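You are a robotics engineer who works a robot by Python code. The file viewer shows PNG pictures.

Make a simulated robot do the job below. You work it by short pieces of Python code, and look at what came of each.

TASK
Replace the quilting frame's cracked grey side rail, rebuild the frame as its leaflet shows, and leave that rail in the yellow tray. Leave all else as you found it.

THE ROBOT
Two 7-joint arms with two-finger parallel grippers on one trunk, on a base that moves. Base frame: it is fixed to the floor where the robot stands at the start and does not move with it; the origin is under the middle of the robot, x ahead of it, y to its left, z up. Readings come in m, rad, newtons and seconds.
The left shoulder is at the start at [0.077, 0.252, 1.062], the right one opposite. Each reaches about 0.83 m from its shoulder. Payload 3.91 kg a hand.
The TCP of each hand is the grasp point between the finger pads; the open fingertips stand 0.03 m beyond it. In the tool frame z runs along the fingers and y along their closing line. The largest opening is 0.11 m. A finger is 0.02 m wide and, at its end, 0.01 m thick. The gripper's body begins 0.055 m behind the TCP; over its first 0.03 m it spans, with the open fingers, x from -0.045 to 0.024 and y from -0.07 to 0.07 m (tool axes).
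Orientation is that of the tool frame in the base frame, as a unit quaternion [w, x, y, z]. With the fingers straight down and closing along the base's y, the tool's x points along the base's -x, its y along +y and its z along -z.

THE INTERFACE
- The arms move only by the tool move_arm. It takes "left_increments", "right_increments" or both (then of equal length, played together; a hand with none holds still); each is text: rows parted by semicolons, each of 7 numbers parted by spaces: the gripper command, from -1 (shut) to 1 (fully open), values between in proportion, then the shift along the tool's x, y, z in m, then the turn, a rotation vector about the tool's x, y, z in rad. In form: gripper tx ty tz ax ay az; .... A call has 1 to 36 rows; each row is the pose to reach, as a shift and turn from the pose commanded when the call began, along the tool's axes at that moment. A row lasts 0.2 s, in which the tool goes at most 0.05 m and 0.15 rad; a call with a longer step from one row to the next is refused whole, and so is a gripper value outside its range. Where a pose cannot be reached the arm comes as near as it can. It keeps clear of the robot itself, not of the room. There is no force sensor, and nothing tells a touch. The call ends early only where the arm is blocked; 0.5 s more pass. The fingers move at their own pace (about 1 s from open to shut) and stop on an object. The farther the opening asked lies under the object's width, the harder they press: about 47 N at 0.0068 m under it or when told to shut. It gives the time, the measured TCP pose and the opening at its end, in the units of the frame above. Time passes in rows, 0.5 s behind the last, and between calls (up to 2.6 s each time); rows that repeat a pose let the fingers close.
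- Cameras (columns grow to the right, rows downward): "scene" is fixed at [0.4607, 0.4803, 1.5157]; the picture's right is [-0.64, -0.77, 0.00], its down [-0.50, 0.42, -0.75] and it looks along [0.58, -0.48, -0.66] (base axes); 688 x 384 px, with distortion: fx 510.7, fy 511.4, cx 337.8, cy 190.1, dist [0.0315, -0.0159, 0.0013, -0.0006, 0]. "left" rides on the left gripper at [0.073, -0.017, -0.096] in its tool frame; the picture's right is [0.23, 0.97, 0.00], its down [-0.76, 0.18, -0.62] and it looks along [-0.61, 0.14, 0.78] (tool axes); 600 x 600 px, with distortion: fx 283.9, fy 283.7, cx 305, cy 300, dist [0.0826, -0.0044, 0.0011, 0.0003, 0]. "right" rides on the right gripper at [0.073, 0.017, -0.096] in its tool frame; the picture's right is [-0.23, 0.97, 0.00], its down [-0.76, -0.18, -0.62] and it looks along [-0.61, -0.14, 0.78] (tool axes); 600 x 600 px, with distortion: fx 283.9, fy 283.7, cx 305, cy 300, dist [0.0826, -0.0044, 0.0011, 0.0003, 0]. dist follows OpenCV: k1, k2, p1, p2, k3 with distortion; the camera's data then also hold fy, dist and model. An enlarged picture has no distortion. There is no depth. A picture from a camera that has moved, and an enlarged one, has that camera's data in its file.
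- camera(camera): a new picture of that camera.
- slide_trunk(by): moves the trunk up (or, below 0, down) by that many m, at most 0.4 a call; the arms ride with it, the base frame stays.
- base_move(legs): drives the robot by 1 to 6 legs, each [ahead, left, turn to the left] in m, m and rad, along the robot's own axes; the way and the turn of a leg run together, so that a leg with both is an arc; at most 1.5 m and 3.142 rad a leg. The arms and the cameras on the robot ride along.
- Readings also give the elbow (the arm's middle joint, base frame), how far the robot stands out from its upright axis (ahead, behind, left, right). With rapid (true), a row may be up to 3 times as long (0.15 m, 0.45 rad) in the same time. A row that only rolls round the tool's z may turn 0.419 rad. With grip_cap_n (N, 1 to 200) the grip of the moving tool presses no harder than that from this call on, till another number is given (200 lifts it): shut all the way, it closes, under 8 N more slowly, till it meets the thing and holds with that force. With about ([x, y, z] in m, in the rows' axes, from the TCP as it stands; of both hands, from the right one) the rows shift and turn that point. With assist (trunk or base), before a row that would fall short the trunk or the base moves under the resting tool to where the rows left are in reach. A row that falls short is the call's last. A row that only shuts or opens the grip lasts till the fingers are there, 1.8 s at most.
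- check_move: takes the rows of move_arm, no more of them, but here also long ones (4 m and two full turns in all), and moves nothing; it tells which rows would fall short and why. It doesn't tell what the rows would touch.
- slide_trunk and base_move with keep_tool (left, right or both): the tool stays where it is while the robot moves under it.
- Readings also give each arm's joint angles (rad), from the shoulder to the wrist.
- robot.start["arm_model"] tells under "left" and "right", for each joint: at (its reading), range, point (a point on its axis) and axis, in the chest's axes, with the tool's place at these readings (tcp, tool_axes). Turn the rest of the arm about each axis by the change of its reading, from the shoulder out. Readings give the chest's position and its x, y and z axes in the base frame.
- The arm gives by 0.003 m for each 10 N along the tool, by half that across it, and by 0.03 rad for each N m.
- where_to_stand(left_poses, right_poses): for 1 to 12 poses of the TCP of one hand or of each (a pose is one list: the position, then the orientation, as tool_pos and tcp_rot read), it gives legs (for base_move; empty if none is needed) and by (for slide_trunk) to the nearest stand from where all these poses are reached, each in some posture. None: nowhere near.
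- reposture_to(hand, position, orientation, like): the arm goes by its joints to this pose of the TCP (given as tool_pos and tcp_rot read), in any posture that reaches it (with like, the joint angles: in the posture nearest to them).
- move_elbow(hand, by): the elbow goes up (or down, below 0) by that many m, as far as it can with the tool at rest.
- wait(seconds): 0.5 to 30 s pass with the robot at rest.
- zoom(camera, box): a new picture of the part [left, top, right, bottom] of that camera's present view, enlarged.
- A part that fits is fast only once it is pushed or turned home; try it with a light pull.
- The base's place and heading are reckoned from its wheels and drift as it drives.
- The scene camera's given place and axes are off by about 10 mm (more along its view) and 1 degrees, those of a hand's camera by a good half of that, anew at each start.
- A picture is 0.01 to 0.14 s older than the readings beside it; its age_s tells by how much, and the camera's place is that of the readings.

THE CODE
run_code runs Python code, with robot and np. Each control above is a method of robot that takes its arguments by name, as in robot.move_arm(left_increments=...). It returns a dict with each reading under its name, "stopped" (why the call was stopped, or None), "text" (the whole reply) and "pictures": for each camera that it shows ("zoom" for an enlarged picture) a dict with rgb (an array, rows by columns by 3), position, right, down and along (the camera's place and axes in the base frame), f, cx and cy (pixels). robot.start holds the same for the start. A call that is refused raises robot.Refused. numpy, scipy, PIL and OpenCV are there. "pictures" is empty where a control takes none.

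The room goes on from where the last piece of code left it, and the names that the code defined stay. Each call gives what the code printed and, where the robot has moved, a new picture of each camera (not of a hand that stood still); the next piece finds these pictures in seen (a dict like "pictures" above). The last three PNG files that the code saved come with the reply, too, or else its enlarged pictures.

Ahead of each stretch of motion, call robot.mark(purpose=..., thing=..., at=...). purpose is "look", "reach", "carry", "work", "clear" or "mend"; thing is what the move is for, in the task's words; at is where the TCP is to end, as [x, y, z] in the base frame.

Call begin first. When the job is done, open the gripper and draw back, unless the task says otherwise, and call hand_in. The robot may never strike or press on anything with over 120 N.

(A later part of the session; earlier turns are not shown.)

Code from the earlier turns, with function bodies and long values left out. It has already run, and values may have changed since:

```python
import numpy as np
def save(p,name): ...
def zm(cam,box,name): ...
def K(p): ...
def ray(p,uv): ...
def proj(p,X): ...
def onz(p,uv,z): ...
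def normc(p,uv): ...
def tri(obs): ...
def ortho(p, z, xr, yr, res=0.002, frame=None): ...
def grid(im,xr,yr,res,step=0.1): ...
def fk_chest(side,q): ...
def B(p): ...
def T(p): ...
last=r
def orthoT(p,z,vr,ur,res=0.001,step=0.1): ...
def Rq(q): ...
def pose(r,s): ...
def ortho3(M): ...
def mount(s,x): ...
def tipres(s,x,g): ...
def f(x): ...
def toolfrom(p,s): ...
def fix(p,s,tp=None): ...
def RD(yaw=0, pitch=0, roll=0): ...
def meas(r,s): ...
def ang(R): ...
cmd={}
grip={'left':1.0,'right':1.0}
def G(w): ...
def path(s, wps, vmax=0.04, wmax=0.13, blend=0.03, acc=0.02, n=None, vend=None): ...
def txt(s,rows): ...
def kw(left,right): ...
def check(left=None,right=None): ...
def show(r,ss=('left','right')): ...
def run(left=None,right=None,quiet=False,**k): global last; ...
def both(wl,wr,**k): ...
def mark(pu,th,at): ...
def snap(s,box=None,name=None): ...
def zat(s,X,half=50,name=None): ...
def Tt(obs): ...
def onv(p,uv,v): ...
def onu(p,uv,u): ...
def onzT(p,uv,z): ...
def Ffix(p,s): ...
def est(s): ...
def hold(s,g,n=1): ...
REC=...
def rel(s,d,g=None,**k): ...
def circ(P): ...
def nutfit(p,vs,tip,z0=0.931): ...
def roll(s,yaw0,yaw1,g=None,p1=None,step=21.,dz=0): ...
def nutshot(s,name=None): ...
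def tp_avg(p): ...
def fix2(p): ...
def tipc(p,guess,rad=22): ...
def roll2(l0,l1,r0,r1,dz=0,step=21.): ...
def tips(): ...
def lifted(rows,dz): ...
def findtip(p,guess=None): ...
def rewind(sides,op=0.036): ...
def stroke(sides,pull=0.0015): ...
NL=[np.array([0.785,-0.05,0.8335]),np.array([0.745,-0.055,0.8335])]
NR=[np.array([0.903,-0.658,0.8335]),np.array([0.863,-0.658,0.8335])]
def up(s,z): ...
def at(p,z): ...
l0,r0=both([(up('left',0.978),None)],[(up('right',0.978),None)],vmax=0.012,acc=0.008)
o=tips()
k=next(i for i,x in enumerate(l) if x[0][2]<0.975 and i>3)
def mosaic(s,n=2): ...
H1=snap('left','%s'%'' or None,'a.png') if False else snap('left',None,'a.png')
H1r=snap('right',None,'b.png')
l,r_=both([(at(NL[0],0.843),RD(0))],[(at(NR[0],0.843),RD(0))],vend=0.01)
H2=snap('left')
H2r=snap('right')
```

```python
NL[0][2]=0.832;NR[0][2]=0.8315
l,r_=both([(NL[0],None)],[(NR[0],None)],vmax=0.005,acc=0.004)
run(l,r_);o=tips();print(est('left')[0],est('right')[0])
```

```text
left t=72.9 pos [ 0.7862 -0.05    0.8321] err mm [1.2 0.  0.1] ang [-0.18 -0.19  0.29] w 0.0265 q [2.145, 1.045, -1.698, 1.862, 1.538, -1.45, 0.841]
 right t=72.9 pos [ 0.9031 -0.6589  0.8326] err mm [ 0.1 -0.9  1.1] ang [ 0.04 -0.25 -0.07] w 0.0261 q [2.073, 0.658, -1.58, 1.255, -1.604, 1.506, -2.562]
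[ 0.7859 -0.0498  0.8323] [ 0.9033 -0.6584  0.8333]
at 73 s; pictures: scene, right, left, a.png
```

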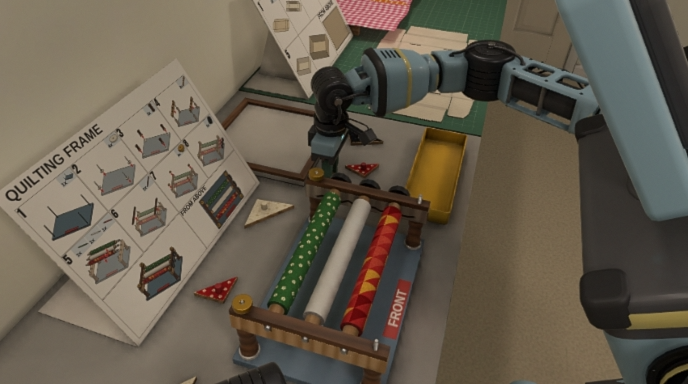

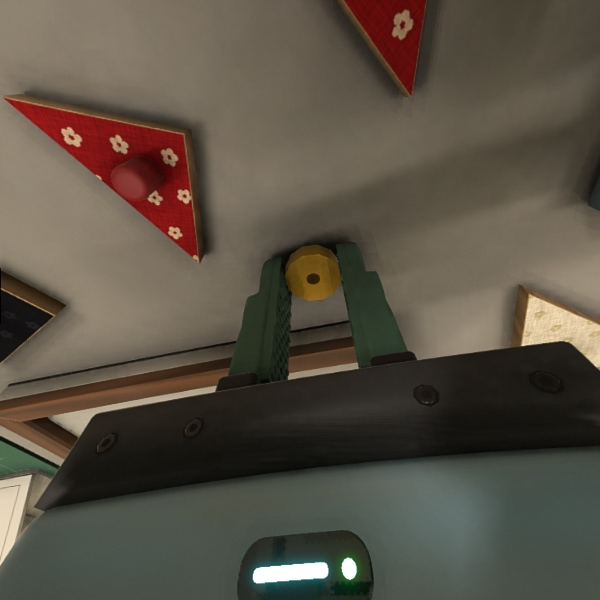

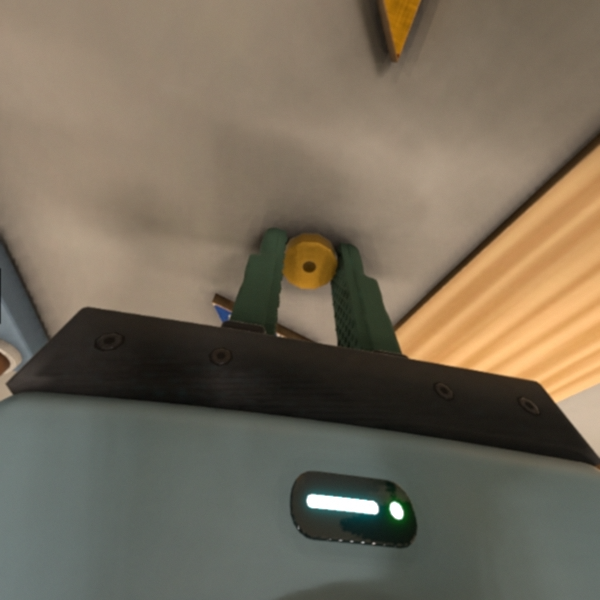

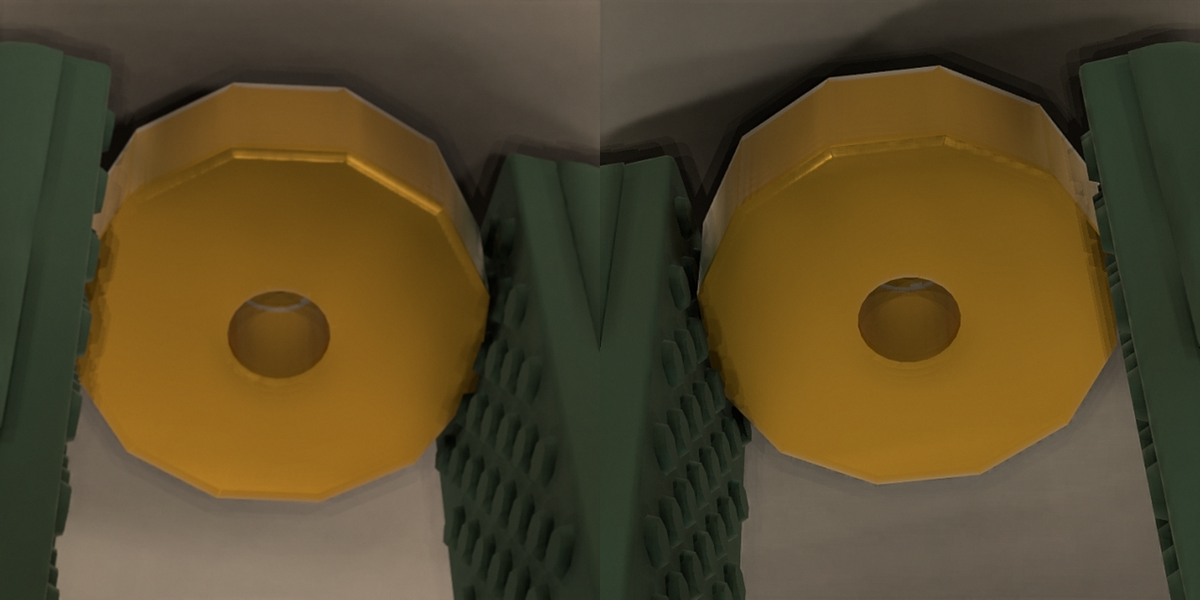

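```python
mark('clear','front brass nuts',NL[0])
run(hold('left',G(0.04)),hold('right',G(0.04)));o=tips()
```

```text
left t=73.9 pos [ 0.7862 -0.05    0.832 ] err mm [1.2 0.  0. ] ang [-0.1  -0.33  0.4 ] w 0.0402 q [2.145, 1.047, -1.698, 1.862, 1.536, -1.45, 0.841]
 right t=73.9 pos [ 0.9031 -0.6583  0.8323] err mm [ 0.1 -0.3  0.8] ang [ 0.15 -0.29  0.18] w 0.04 q [2.072, 0.658, -1.58, 1.255, -1.604, 1.506, -2.562]
at 74 s; pictures: scene, right, left, a.png
```

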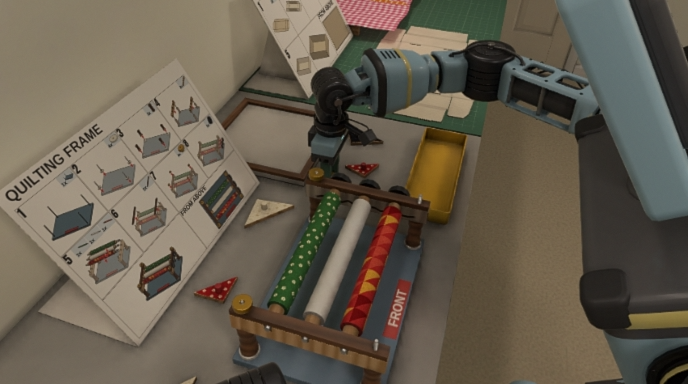

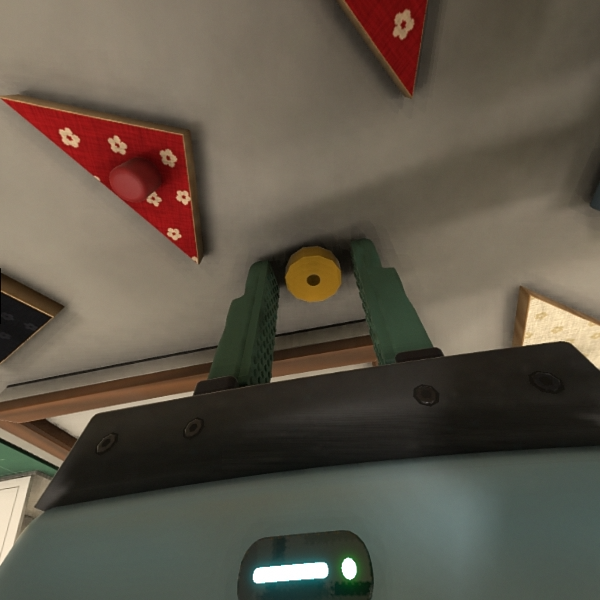

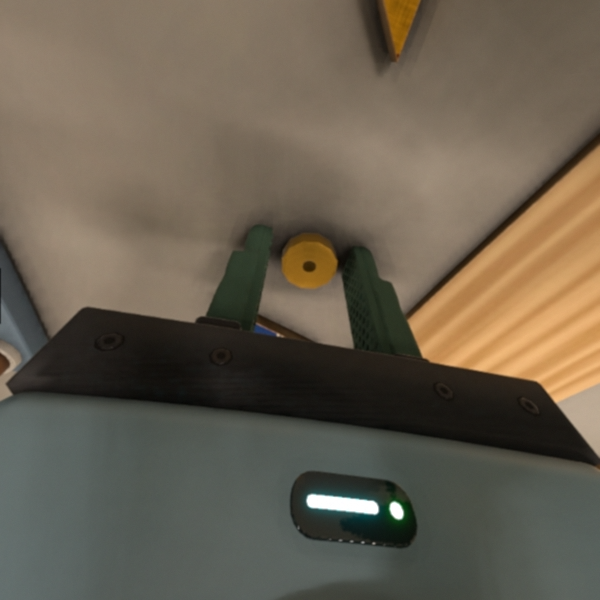

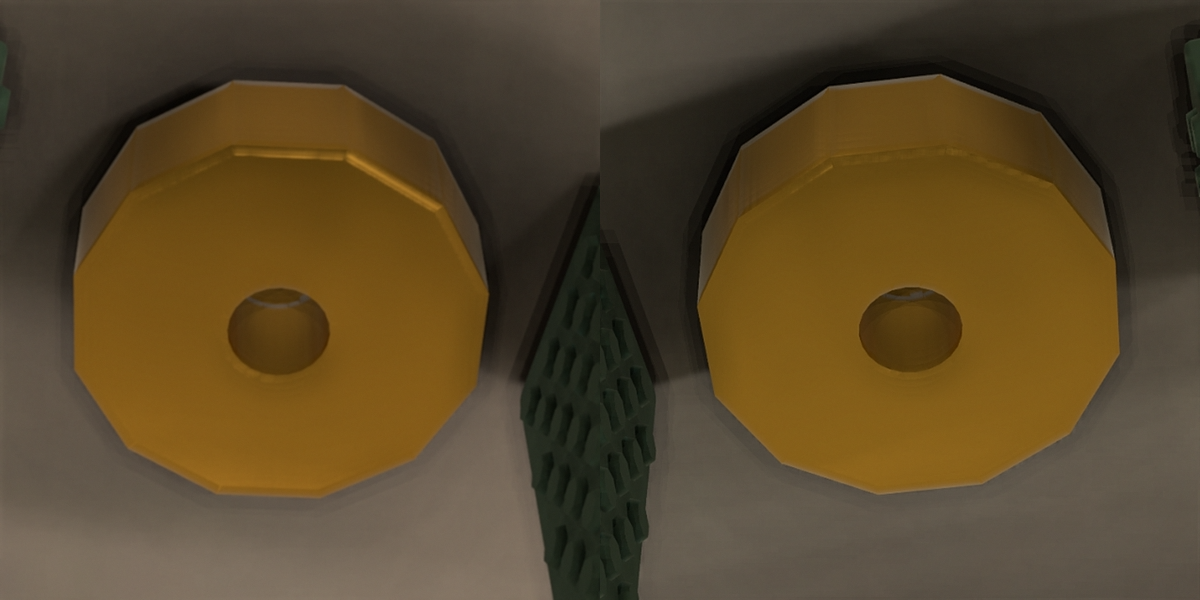

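```python
REC['NL0']=dict(cmd=cmd['left'][0].copy(),z=o[0]);REC['NR0']=dict(cmd=cmd['right'][0].copy(),z=o[1])
yaw={'left':0.,'right':0.}
def path2(s,wps,vmax=0.04,wmax=0.14,blend=0.04,acc=0.02,n=None,vend=None):
    # wps: (pos,yaw deg or None,grip or None), tool straight down
    P=[np.r_[cmd[s][0],np.radians(yaw[s])*vmax/wmax,grip[s]]]
    for w in wps:
        P.append(np.r_[np.array(w[0],float),P[-1][3] if len(w)<2 or w[1] is None else np.radians(w[1])*vmax/wmax,P[-1][4] if len(w)<3 or w[2] is None else w[2]])
    Q=np.array(P)
    dist=lambda a,b:max(np.linalg.norm(a[:3]-b[:3]),abs(a[3]-b[3]),1e-6)
    pts=[Q[0]]
    for i in range(1,len(Q)-1):
        l0,l1=dist(Q[i-1],Q[i]),dist(Q[i],Q[i+1]);b0=min(blend,l0*0.5);b1=min(blend,l1*0.5)
        a=Q[i]+(Q[i-1]-Q[i])*b0/l0;c=Q[i]+(Q[i+1]-Q[i])*b1/l1
        for t in np.linspace(0,1,12): pts.append((1-t)**2*a+2*t*(1-t)*Q[i]+t*t*c)
    pts.append(Q[-1]);pts=np.array(pts)
    sl=np.r_[0,np.cumsum([dist(pts[i],pts[i+1]) for i in range(len(pts)-1)])];Ltot=sl[-1]
    ss=np.linspace(0,Ltot,400);sm=(ss[1:]+ss[:-1])/2;ae=acc if vend is None else vend
    vel=np.minimum(vmax,np.minimum(np.sqrt(2*acc*sm),np.sqrt(2*ae*(Ltot-sm))))
    tt=np.r_[0,np.cumsum(np.diff(ss)/vel)]
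    N=max(1,int(np.ceil(tt[-1]))) if n is None else n
    out=[]
    for j in range(1,N+1):
        sj=np.interp(tt[-1]*j/N,tt,ss);q=np.array([np.interp(sj,sl,pts[:,c]) for c in range(5)])
        out.append((q[:3],RD(np.degrees(q[3]*wmax/vmax)),float(q[4])))
    return out
_run=run
def run(left=None,right=None,quiet=False,**k):
    for s,rows in (('left',left),('right',right)):
        if rows:
            y=yaw[s]
            for p,R,g in rows:
                a=np.degrees(np.arctan2(-R[1,0],-R[0,0]));y=y+(a-y+180)%360-180
            ny[s]=y
    try: return _run(left,right,quiet,**k)
    finally:
        if last is not None:
            for s,rows in (('left',left),('right',right)):
                if rows and np.allclose(cmd[s][0],rows[-1][0]) and np.allclose(cmd[s][1],rows[-1][1]): yaw[s]=ny[s]
ny={}
def both2(wl,wr,**k):
    n=max(len(path2('left',wl,**k)),len(path2('right',wr,**k)))
    return path2('left',wl,n=n,**k),path2('right',wr,n=n,**k)
BLc=np.array([0.8825,-0.2155,0.9545]);BRc=np.array([0.8815,-0.5156,0.954])
l,r_=both2([(up('left',0.90),0),(up('left',0.99),-25),(at(BLc,0.995),-95),(at(BLc,0.98),-110)],[(up('right',0.90),0),(up('right',0.99),-25),(at(BRc,0.995),-95),(at(BRc,0.98),-110)])
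check(l,r_)
mark('reach','back brass nuts',BLc)
run(l,r_);print([x for x in last['text'].split('\n') if 'allow' in x])
E1=zat('left',at(BLc,0.935),40,'a.png');E1r=zat('right',at(BRc,0.935),40,'b.png')
```

```text
every row is in reach
 left t=77.8 pos [ 0.8851 -0.2155  0.9801] err mm [2.6 0.  0.1] ang [  -0.02   -0.16 -110.09] w 0.0402 q [2.327, 0.45, -1.536, 1.3, 1.707, -1.728, -1.038]
 right t=77.8 pos [ 0.8823 -0.5154  0.9811] err mm [0.8 0.2 1.1] ang [  -0.09   -0.07 -109.93] w 0.04 q [2.325, 0.401, -1.532, 1.267, -1.438, 1.731, -0.361]
["left joints allow a turn about the tool's z of: [1.92, -4.014]", "right joints allow a turn about the tool's z of: [3.316, -2.618]"]
at 78 s; pictures: scene, right, left, a.png, b.png
```

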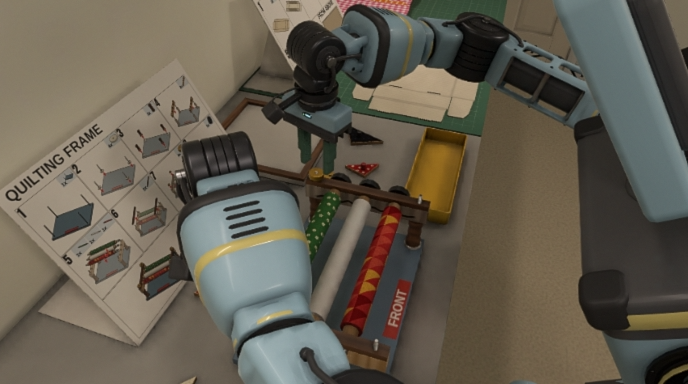

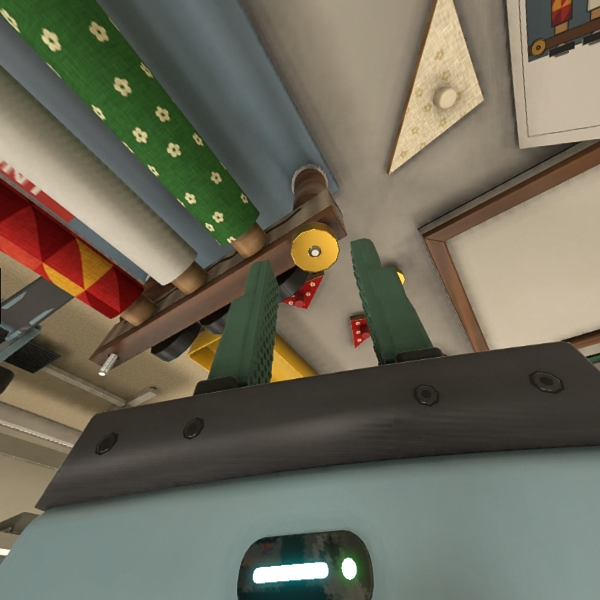

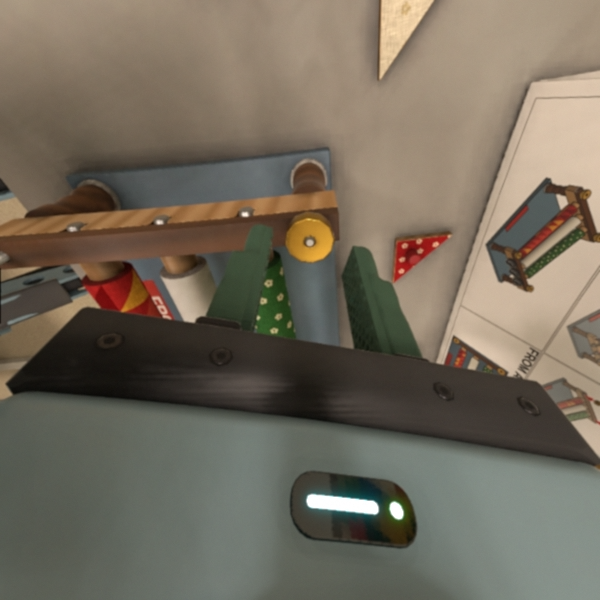

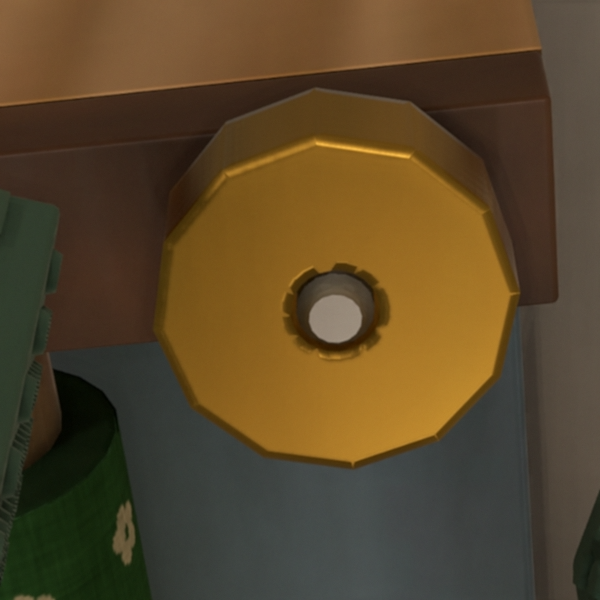

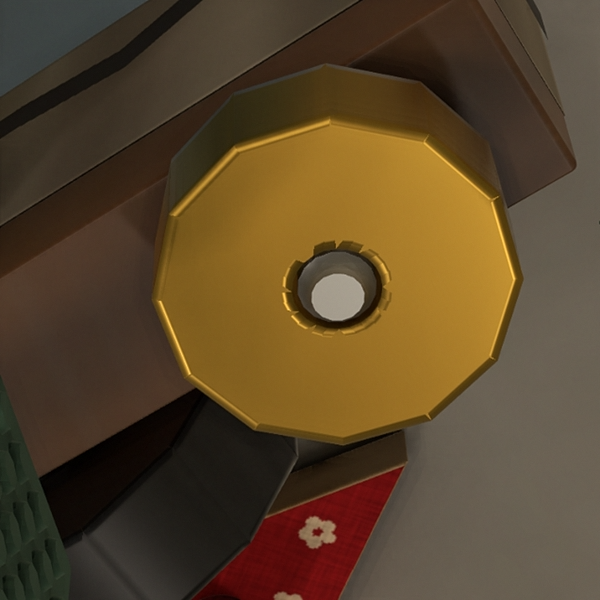

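```python
nutfit(E1,[(225,177),(317,141),(412,155),(487,211),(517,294),(500,377),(439,439),(353,466),(265,454),(195,404),(156,328),(166,244)],(335,319),0.935)
nutfit(E1r,[(236,149),(331,121),(427,138),(497,197),(521,279),(493,359),(429,418),(343,443),(254,429),(188,376),(153,300),(172,216)],(338,297),0.936)
print(est('left')[0],est('right')[0])
run(*roll2(-110,-200,-110,-280))
E2=zat('left',at(BLc,0.935),40,'a.png');E2r=zat('right',at(BRc,0.935),40,'b.png')
t1,t2=findtip(E2),findtip(E2r);print(t1,t2)
print(Tt([(fix2(E1),(335,319)),(fix2(E2),t1)]),Tt([(fix2(E1r),(338,297)),(fix2(E2r),t2)]))
print(onzT(fix2(E2),t1,0.936),onzT(fix2(E2r),t2,0.937),est('left')[0],est('right')[0])
```

```text
centre [ 0.8849 -0.2168] r 0.01347 tip above top mm 1.07 side [-0.12  0.01] vertex ang [ 0.5 29.7  0.2  0.1 29.8 29.9 29.9 29.4 29.1 29.1 28.9 29.7]
centre [ 0.8843 -0.5158] r 0.01343 tip above top mm 1.07 side [ 0.06 -0.03] vertex ang [29.6 29.3 29.6 29.9  0.2  0.1 29.8 29.7 29.6 29.9 29.9 29.8]
[ 0.885  -0.2154  0.9803] [ 0.8825 -0.5152  0.9813]
 left t=80.3 pos [ 0.8855 -0.2142  0.9814] err mm [3.  1.3 1.4] ang [  0.11  -0.01 159.88] w 0.0402 q [2.278, 0.454, -1.475, 1.307, 1.656, -1.758, -2.602]
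 right t=80.3 pos [ 0.8822 -0.5158  0.9811] err mm [ 0.7 -0.2  1.1] ang [-0.1  -0.06 80.02] w 0.04 q [2.41, 0.401, -1.702, 1.272, -1.323, 1.627, 2.588]
[283.08 291.73] [267.89 324.78]
(array([ 0.8854, -0.2152,  0.9385]), [0.0004, 0.0004]) (array([ 0.8841, -0.5159,  0.9369]), [0.0001, 0.0001])
[[ 0.8844 -0.2149  0.936 ]] [[ 0.884  -0.5159  0.937 ]] [ 0.8848 -0.2135  0.9812] [ 0.8822 -0.5158  0.9814]
at 80 s; pictures: scene, right, left, a.png, b.png
```

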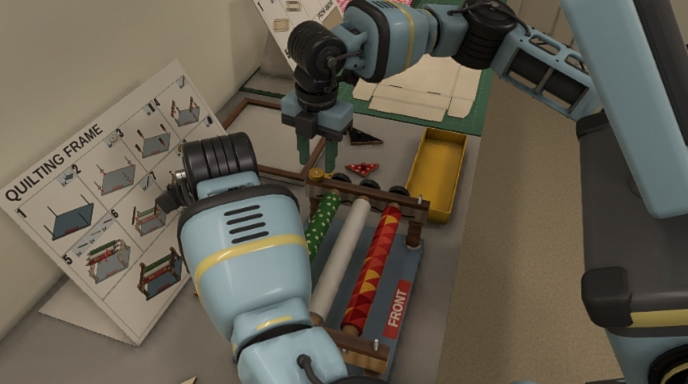

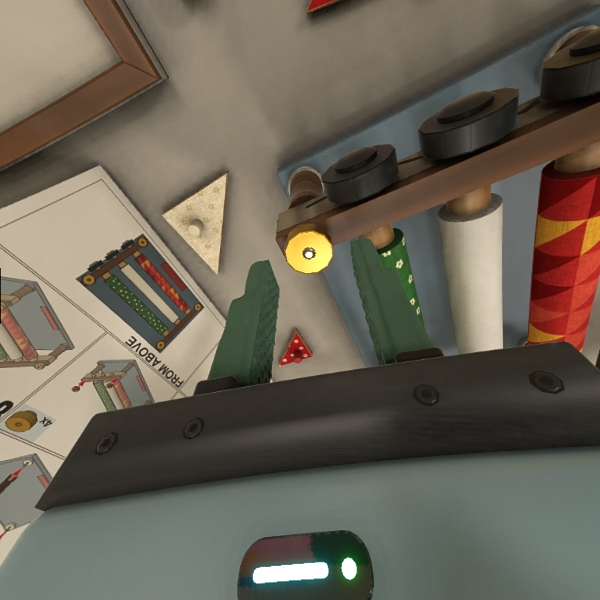

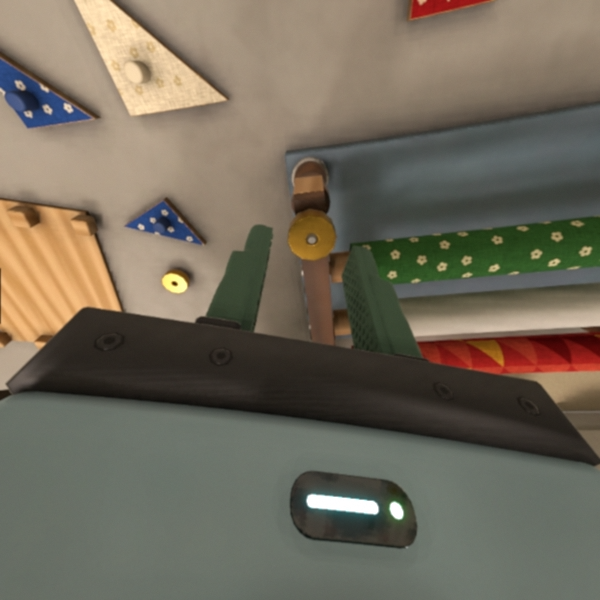

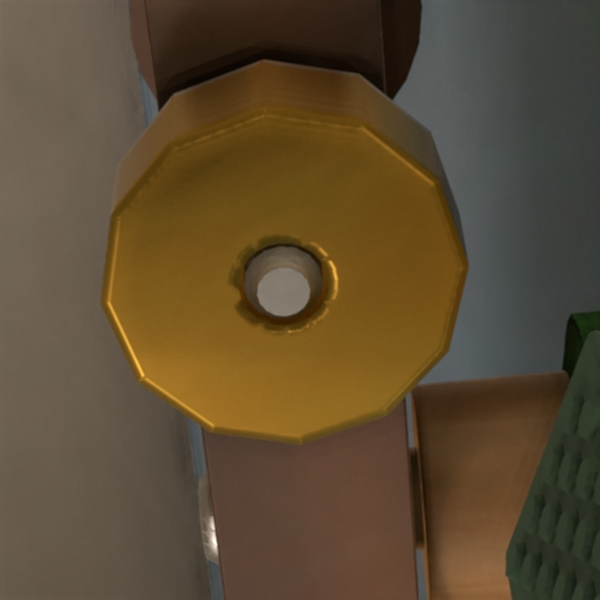

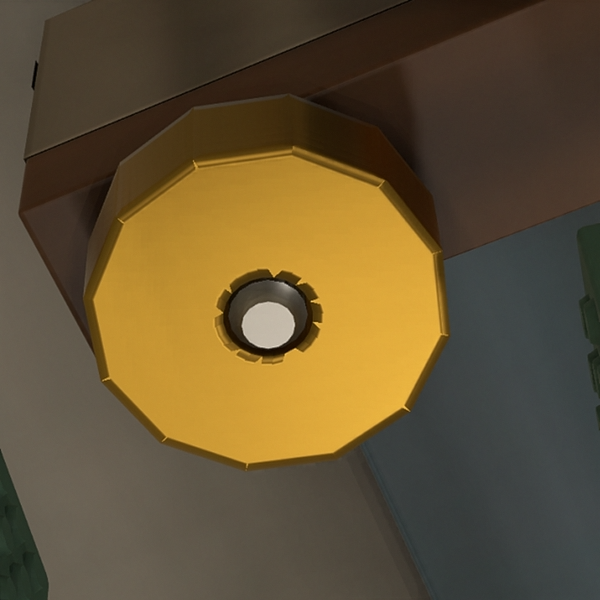

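```python
BLc=np.array([0.8825,-0.2162,0.9535]);BRc=np.array([0.8833,-0.516,0.9535])
l,r_=both2([(at(BLc,0.972),-210,G(0.037)),(BLc,-210,G(0.036))],[(at(BRc,0.972),-270,G(0.037)),(BRc,-270,G(0.036))],vmax=0.02,wmax=0.14,acc=0.008,blend=0.005)
run(l+[(l[-1][0],l[-1][1],-1)],r_+[(r_[-1][0],r_[-1][1],-1)])
mark('work','back brass nuts',BLc)
YW={'left':(-210,90),'right':(-270,30)};ZC={'left':BLc.copy(),'right':BRc.copy()};TURN={'left':0,'right':0}
stroke(['left','right'],pull=0.0)
```

```text
left t=82.2 pos [ 0.8842 -0.2152  0.9536] err mm [1.7 1.  0.1] ang [  0.     0.   150.46] w 0.0257 q [2.227, 0.461, -1.475, 1.333, 1.62, -1.724, -2.761]
 right t=82.2 pos [ 0.8829 -0.5161  0.9542] err mm [-0.4 -0.1  0.7] ang [-0.26 -0.01 89.79] w 0.0267 q [2.363, 0.412, -1.703, 1.297, -1.36, 1.588, 2.431]
 left t=85.7 pos [ 0.8846 -0.2143  0.9542] err mm [ 2.1  1.9 -0.1] ang [-0.21  0.15 90.31] w 0.0248 q [2.339, 0.464, -1.646, 1.335, 1.742, -1.625, 2.463]
 right t=85.7 pos [ 0.8836 -0.516   0.9546] err mm [ 0.3 -0.   0.3] ang [-0.16 -0.04 29.86] w 0.0267 q [2.258, 0.412, -1.51, 1.292, -1.496, 1.707, -2.794]
left 300 [282.74 320.54] [281.16 322.2 ] -1.7
right 300 [310.36 340.24] [310.04 332.88] 7.4
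at 86 s; pictures: scene, right, left, a.png
```

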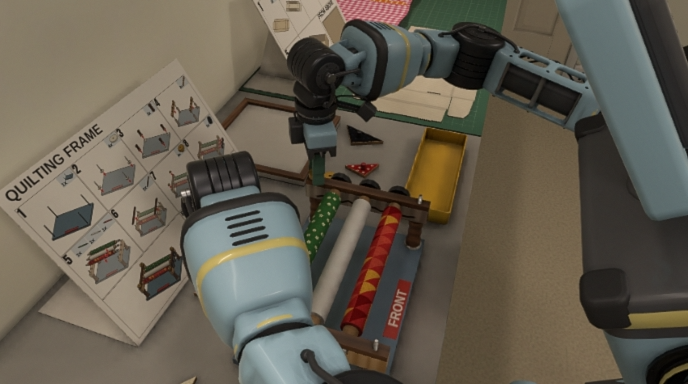

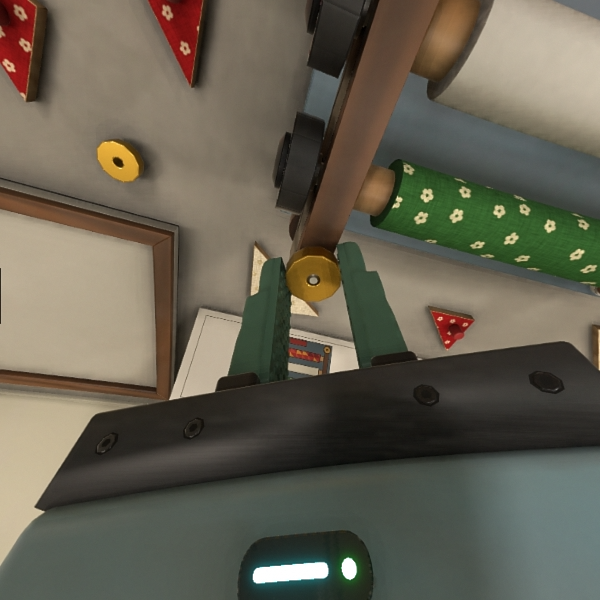

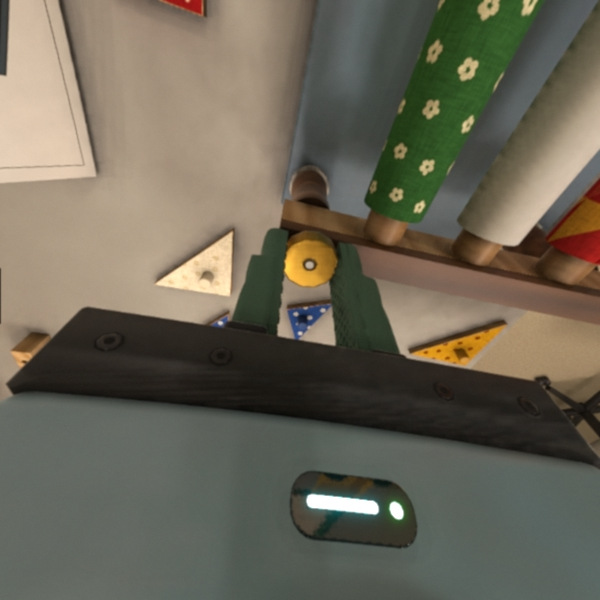

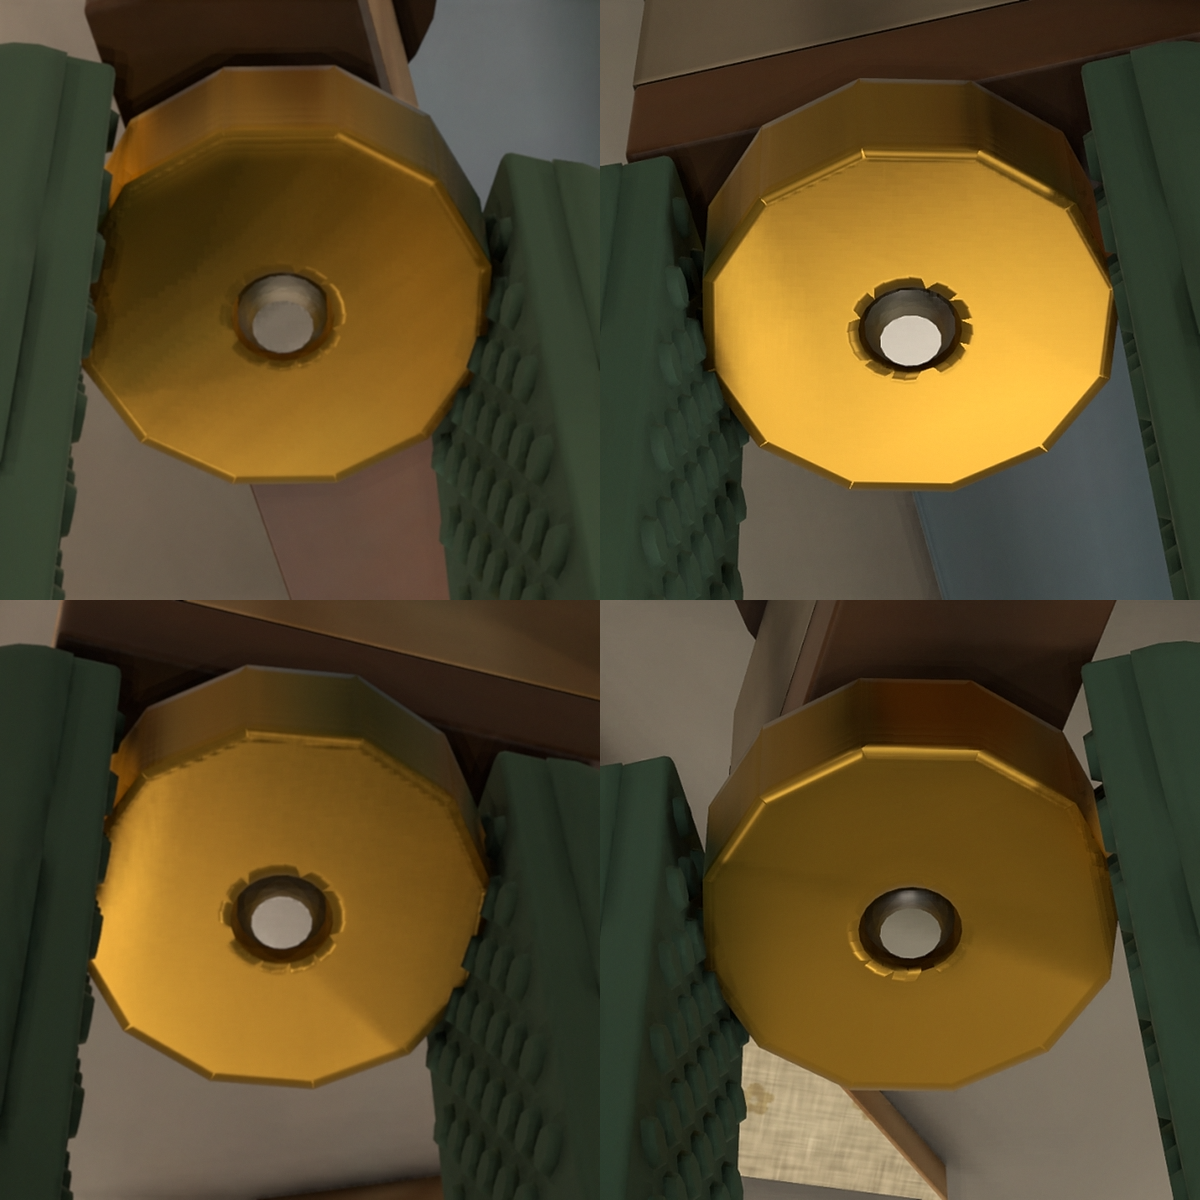

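```python
for i in range(4):
    rewind(['left','right']);res=stroke(['left','right'],pull=0.001 if i<3 else 0.0015)
    if max(res.values())>12: break
```

```text
left t=93.4 pos [ 0.8864 -0.2153  0.9558] err mm [ 3.9  0.9 -0.3] ang [-0.31  0.1  90.25] w 0.0261 q [2.327, 0.464, -1.63, 1.333, 1.728, -1.637, 2.461]
 right t=93.4 pos [ 0.8832 -0.5166  0.9576] err mm [-0.1 -0.6  1.5] ang [-0.25  0.02 30.37] w 0.025 q [2.246, 0.41, -1.492, 1.288, -1.506, 1.721, -2.801]
left 600 [284.11 310.04] [282.42 306.63] 3.4
right 600 [309.61 322.41] [309.42 315.15] 7.3
 left t=101.2 pos [ 0.8841 -0.2141  0.9566] err mm [ 1.6  2.1 -0.3] ang [-0.1  -0.05 90.15] w 0.0268 q [2.344, 0.464, -1.646, 1.333, 1.745, -1.632, 2.461]
 right t=101.2 pos [ 0.8836 -0.5164  0.9569] err mm [ 0.3 -0.4 -0. ] ang [ 0.26 -0.02 30.11] w 0.0266 q [2.25, 0.414, -1.487, 1.286, -1.501, 1.721, -2.803]
left 900 [284.54 302.78] [284.07 297.09] 5.7
right 900 [309.71 316.62] [309.52 309.65] 7.0
 left t=108.8 pos [ 0.8842 -0.2159  0.9565] err mm [ 1.7  0.3 -1.2] ang [ 0.05  0.15 90.31] w 0.0246 q [2.335, 0.461, -1.641, 1.328, 1.742, -1.634, 2.461]
 right t=108.8 pos [ 0.8826 -0.5156  0.9584] err mm [-0.7  0.4  0.7] ang [ 0.16  0.04 30.11] w 0.0266 q [2.241, 0.41, -1.482, 1.288, -1.511, 1.724, -2.798]
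left 1200 [277.31 325.06] [277.21 318.18] 6.9
right 1200 [310.11 320.45] [310.16 314.31] 6.1
 left t=116.6 pos [ 0.886  -0.2167  0.9609] err mm [ 3.5 -0.5  1.9] ang [ 0.05  0.15 90.15] w 0.0265 q [2.339, 0.461, -1.637, 1.328, 1.744, -1.637, 2.459]
 right t=116.6 pos [ 0.8835 -0.5165  0.9588] err mm [ 0.2 -0.5 -0.2] ang [-0.06 -0.1  30.01] w 0.0247 q [2.243, 0.412, -1.48, 1.29, -1.513, 1.726, -2.796]
left 1500 [278.29 316.24] [291.47 288.73] 27.5
right 1500 [310.15 313.02] [312.22 302.12] 10.9
at 117 s; pictures: scene, right, left, a.png
```

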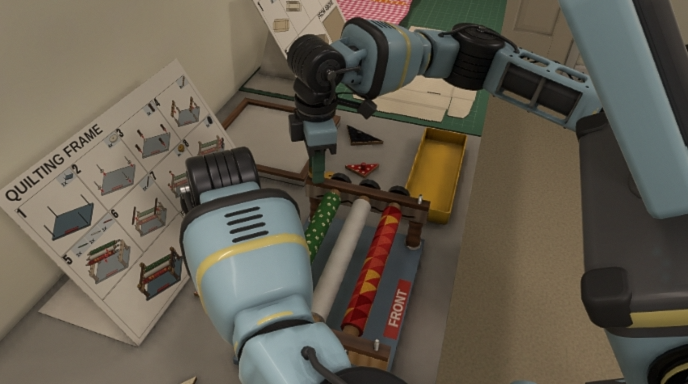

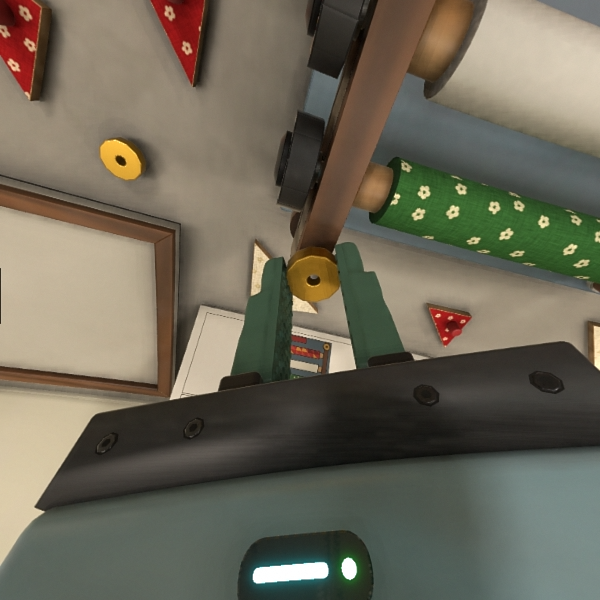

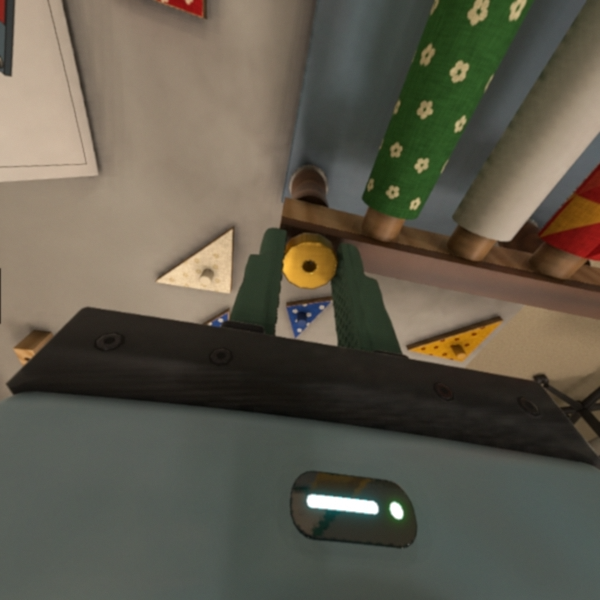

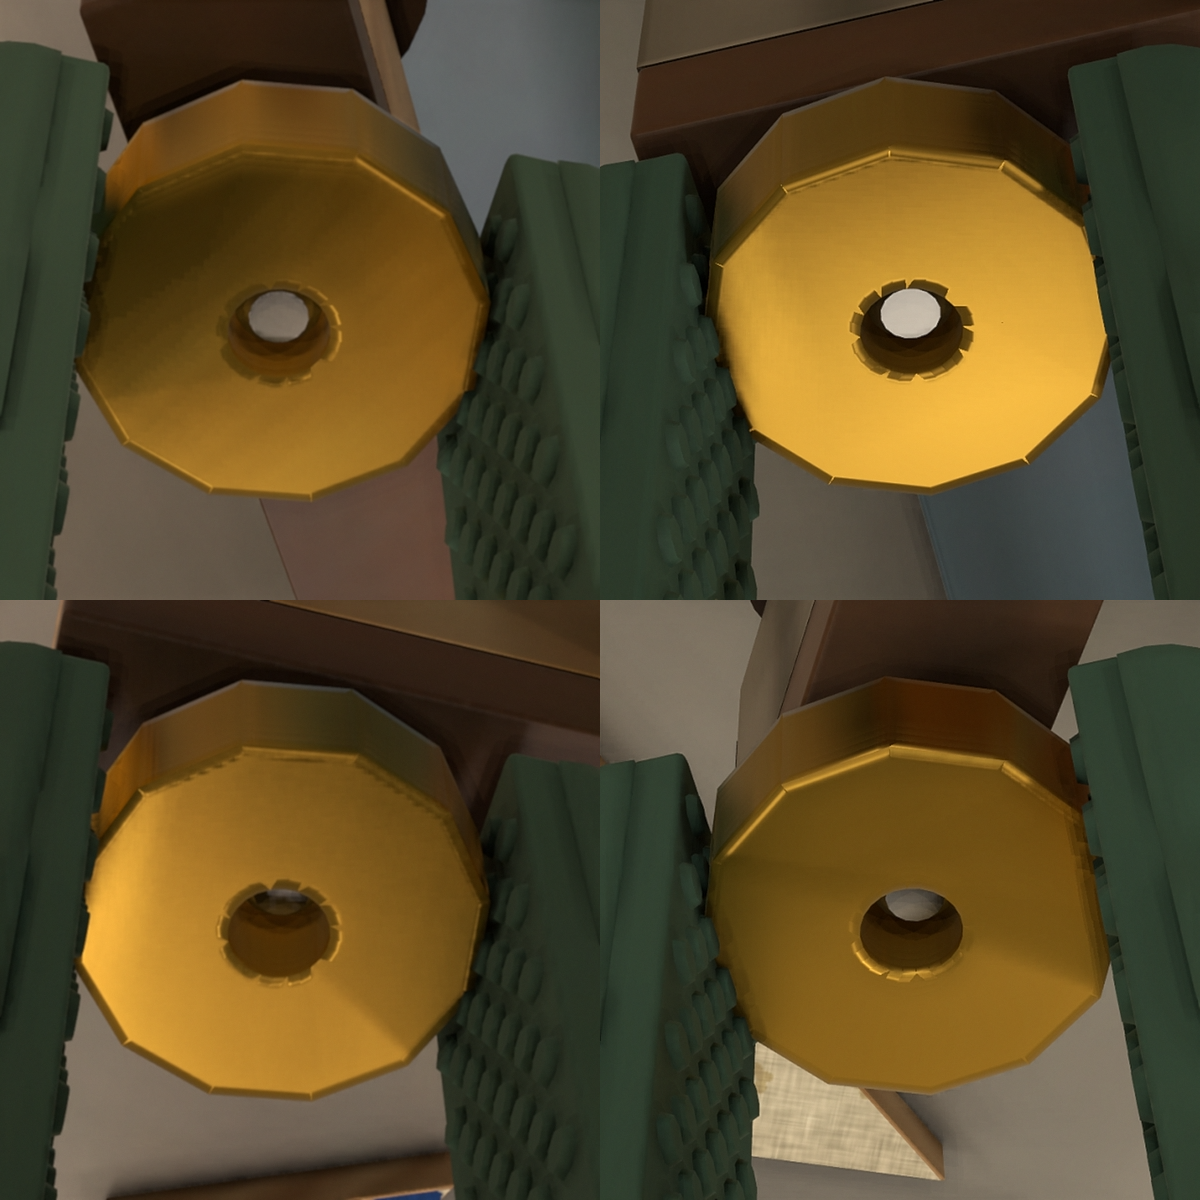

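```python
REC['nutBL2']=dict(cmd=cmd['left'][0].copy(),z=nutshot('left'));REC['nutBR2']=dict(cmd=cmd['right'][0].copy(),z=nutshot('right'))
mark('carry','back brass nuts',NL[1])
run(*both2([(up('left',0.9635),None)],[(up('right',0.9635),None)],vmax=0.003,acc=0.004))
ok=all(meas(last,s)[0][2]-cmd[s][0][2]>-0.002 for s in ('left','right'));print(ok)
if ok:
    run(*both2([(up('left',0.978),None)],[(up('right',0.978),None)],vmax=0.012,acc=0.008))
o=tips()
```

```text
left t=117.4 pos [ 0.8842 -0.2157  0.9637] err mm [1.7 0.5 0.2] ang [-0.05  0.1  90.  ] w 0.0265 q [2.342, 0.461, -1.634, 1.326, 1.745, -1.644, 2.456]
 right t=117.4 pos [ 0.8838 -0.5166  0.9645] err mm [ 0.5 -0.6  1. ] ang [-0.22 -0.13 29.7 ] w 0.0247 q [2.248, 0.41, -1.477, 1.285, -1.51, 1.735, -2.796]
True
 left t=118.3 pos [ 0.8845 -0.2154  0.9772] err mm [ 2.   0.8 -0.8] ang [-0.05  0.1  90.  ] w 0.0265 q [2.361, 0.454, -1.62, 1.312, 1.756, -1.67, 2.45]
 right t=118.3 pos [ 0.8834 -0.5153  0.9779] err mm [ 0.1  0.7 -0.1] ang [-0.12 -0.19 29.7 ] w 0.0247 q [2.271, 0.403, -1.468, 1.269, -1.499, 1.758, -2.801]
at 118 s; pictures: scene, right, left, a.png
```

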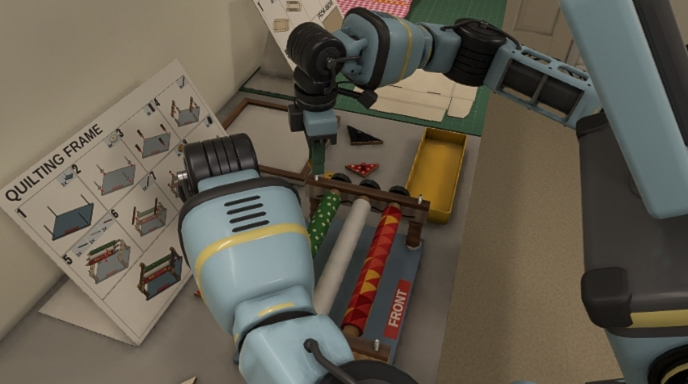

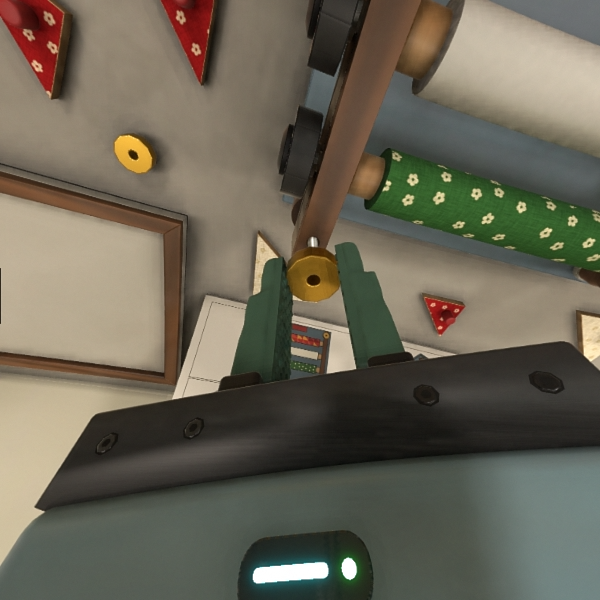

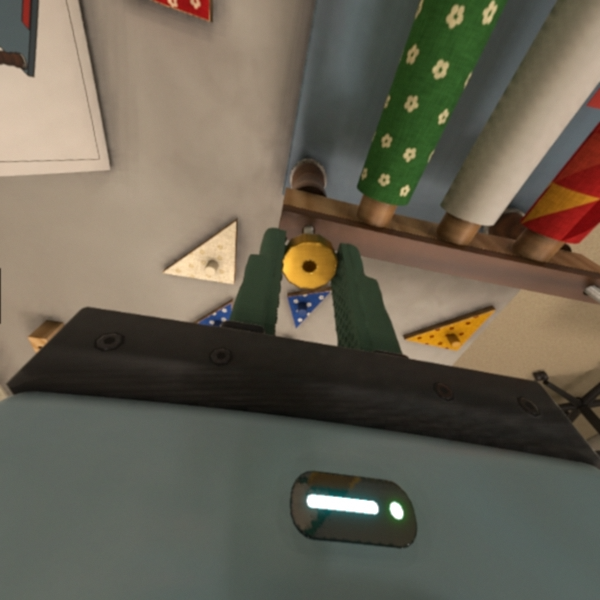

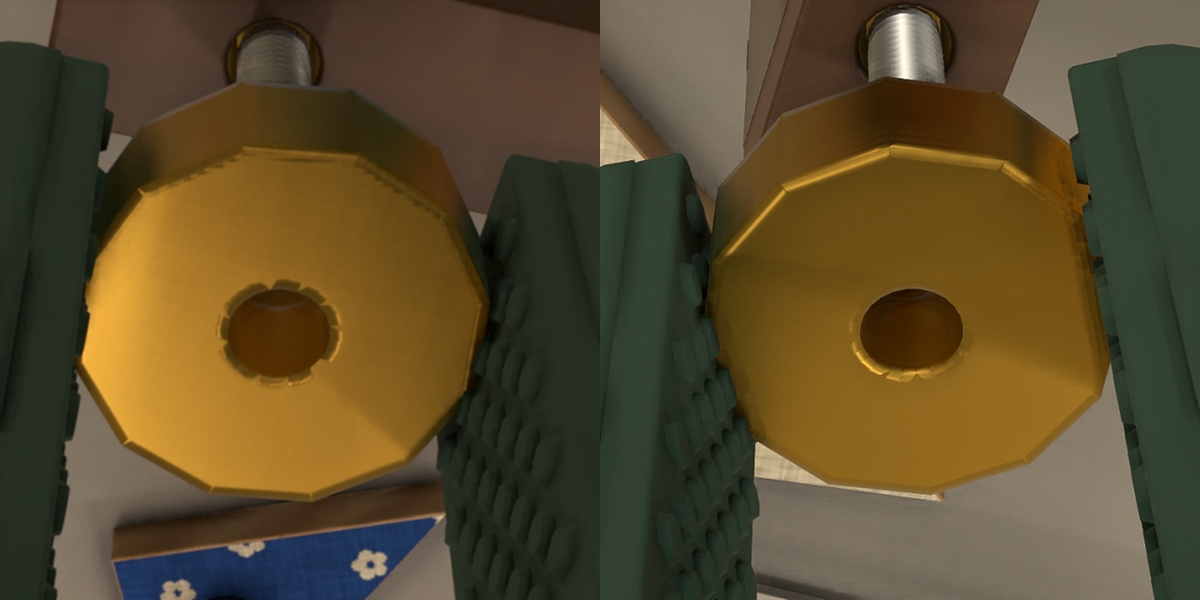

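```python
REC['hovBL']=dict(cmd=cmd['left'][0].copy(),z=o[0]);REC['hovBR']=dict(cmd=cmd['right'][0].copy(),z=o[1])
NL[1]=np.array([0.745,-0.055,0.8317]);NR[1]=np.array([0.863,-0.658,0.8317])
l,r_=both2([(up('left',0.995),85),(at(NL[1],0.985),15),(at(NL[1],0.90),0),(at(NL[1],0.842),0)],[(up('right',0.995),28),(at(NR[1],0.985),5),(at(NR[1],0.90),0),(at(NR[1],0.842),0)],vend=0.012)
l+=[(at(NL[1],z),RD(0),-1) for z in (0.837,0.8335,NL[1][2])];r_+=[(at(NR[1],z),RD(0),-1) for z in (0.837,0.8335,NR[1][2])]
check(l,r_)
run(l,r_);o0=tips()
mark('clear','back brass nuts',NL[1])
run(hold('left',G(0.04)),hold('right',G(0.04)));o=tips()
REC['NL1']=dict(cmd=cmd['left'][0].copy(),z=o[0]);REC['NR1']=dict(cmd=cmd['right'][0].copy(),z=o[1])
```

```text
every row is in reach
 left t=122.4 pos [ 0.7471 -0.0534  0.8307] err mm [ 2.1  1.6 -1. ] ang [-0.07 -0.22  0.18] w 0.0265 q [2.11, 1.121, -1.665, 2.018, 1.508, -1.47, 0.923]
 right t=122.4 pos [ 0.862  -0.6585  0.8322] err mm [-1.  -0.5  0.5] ang [ 0.15 -0.29  0.07] w 0.0247 q [2.063, 0.77, -1.576, 1.48, -1.62, 1.508, -2.449]
 left t=123.0 pos [ 0.7471 -0.0537  0.8308] err mm [ 2.1  1.3 -0.9] ang [-0.07 -0.22  0.18] w 0.0407 q [2.108, 1.121, -1.665, 2.018, 1.506, -1.466, 0.923]
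 right t=123.0 pos [ 0.8621 -0.6583  0.8321] err mm [-0.9 -0.3  0.4] ang [ 0.15 -0.29  0.07] w 0.0397 q [2.063, 0.77, -1.576, 1.48, -1.62, 1.508, -2.449]
at 123 s; pictures: scene, right, left, a.png
```

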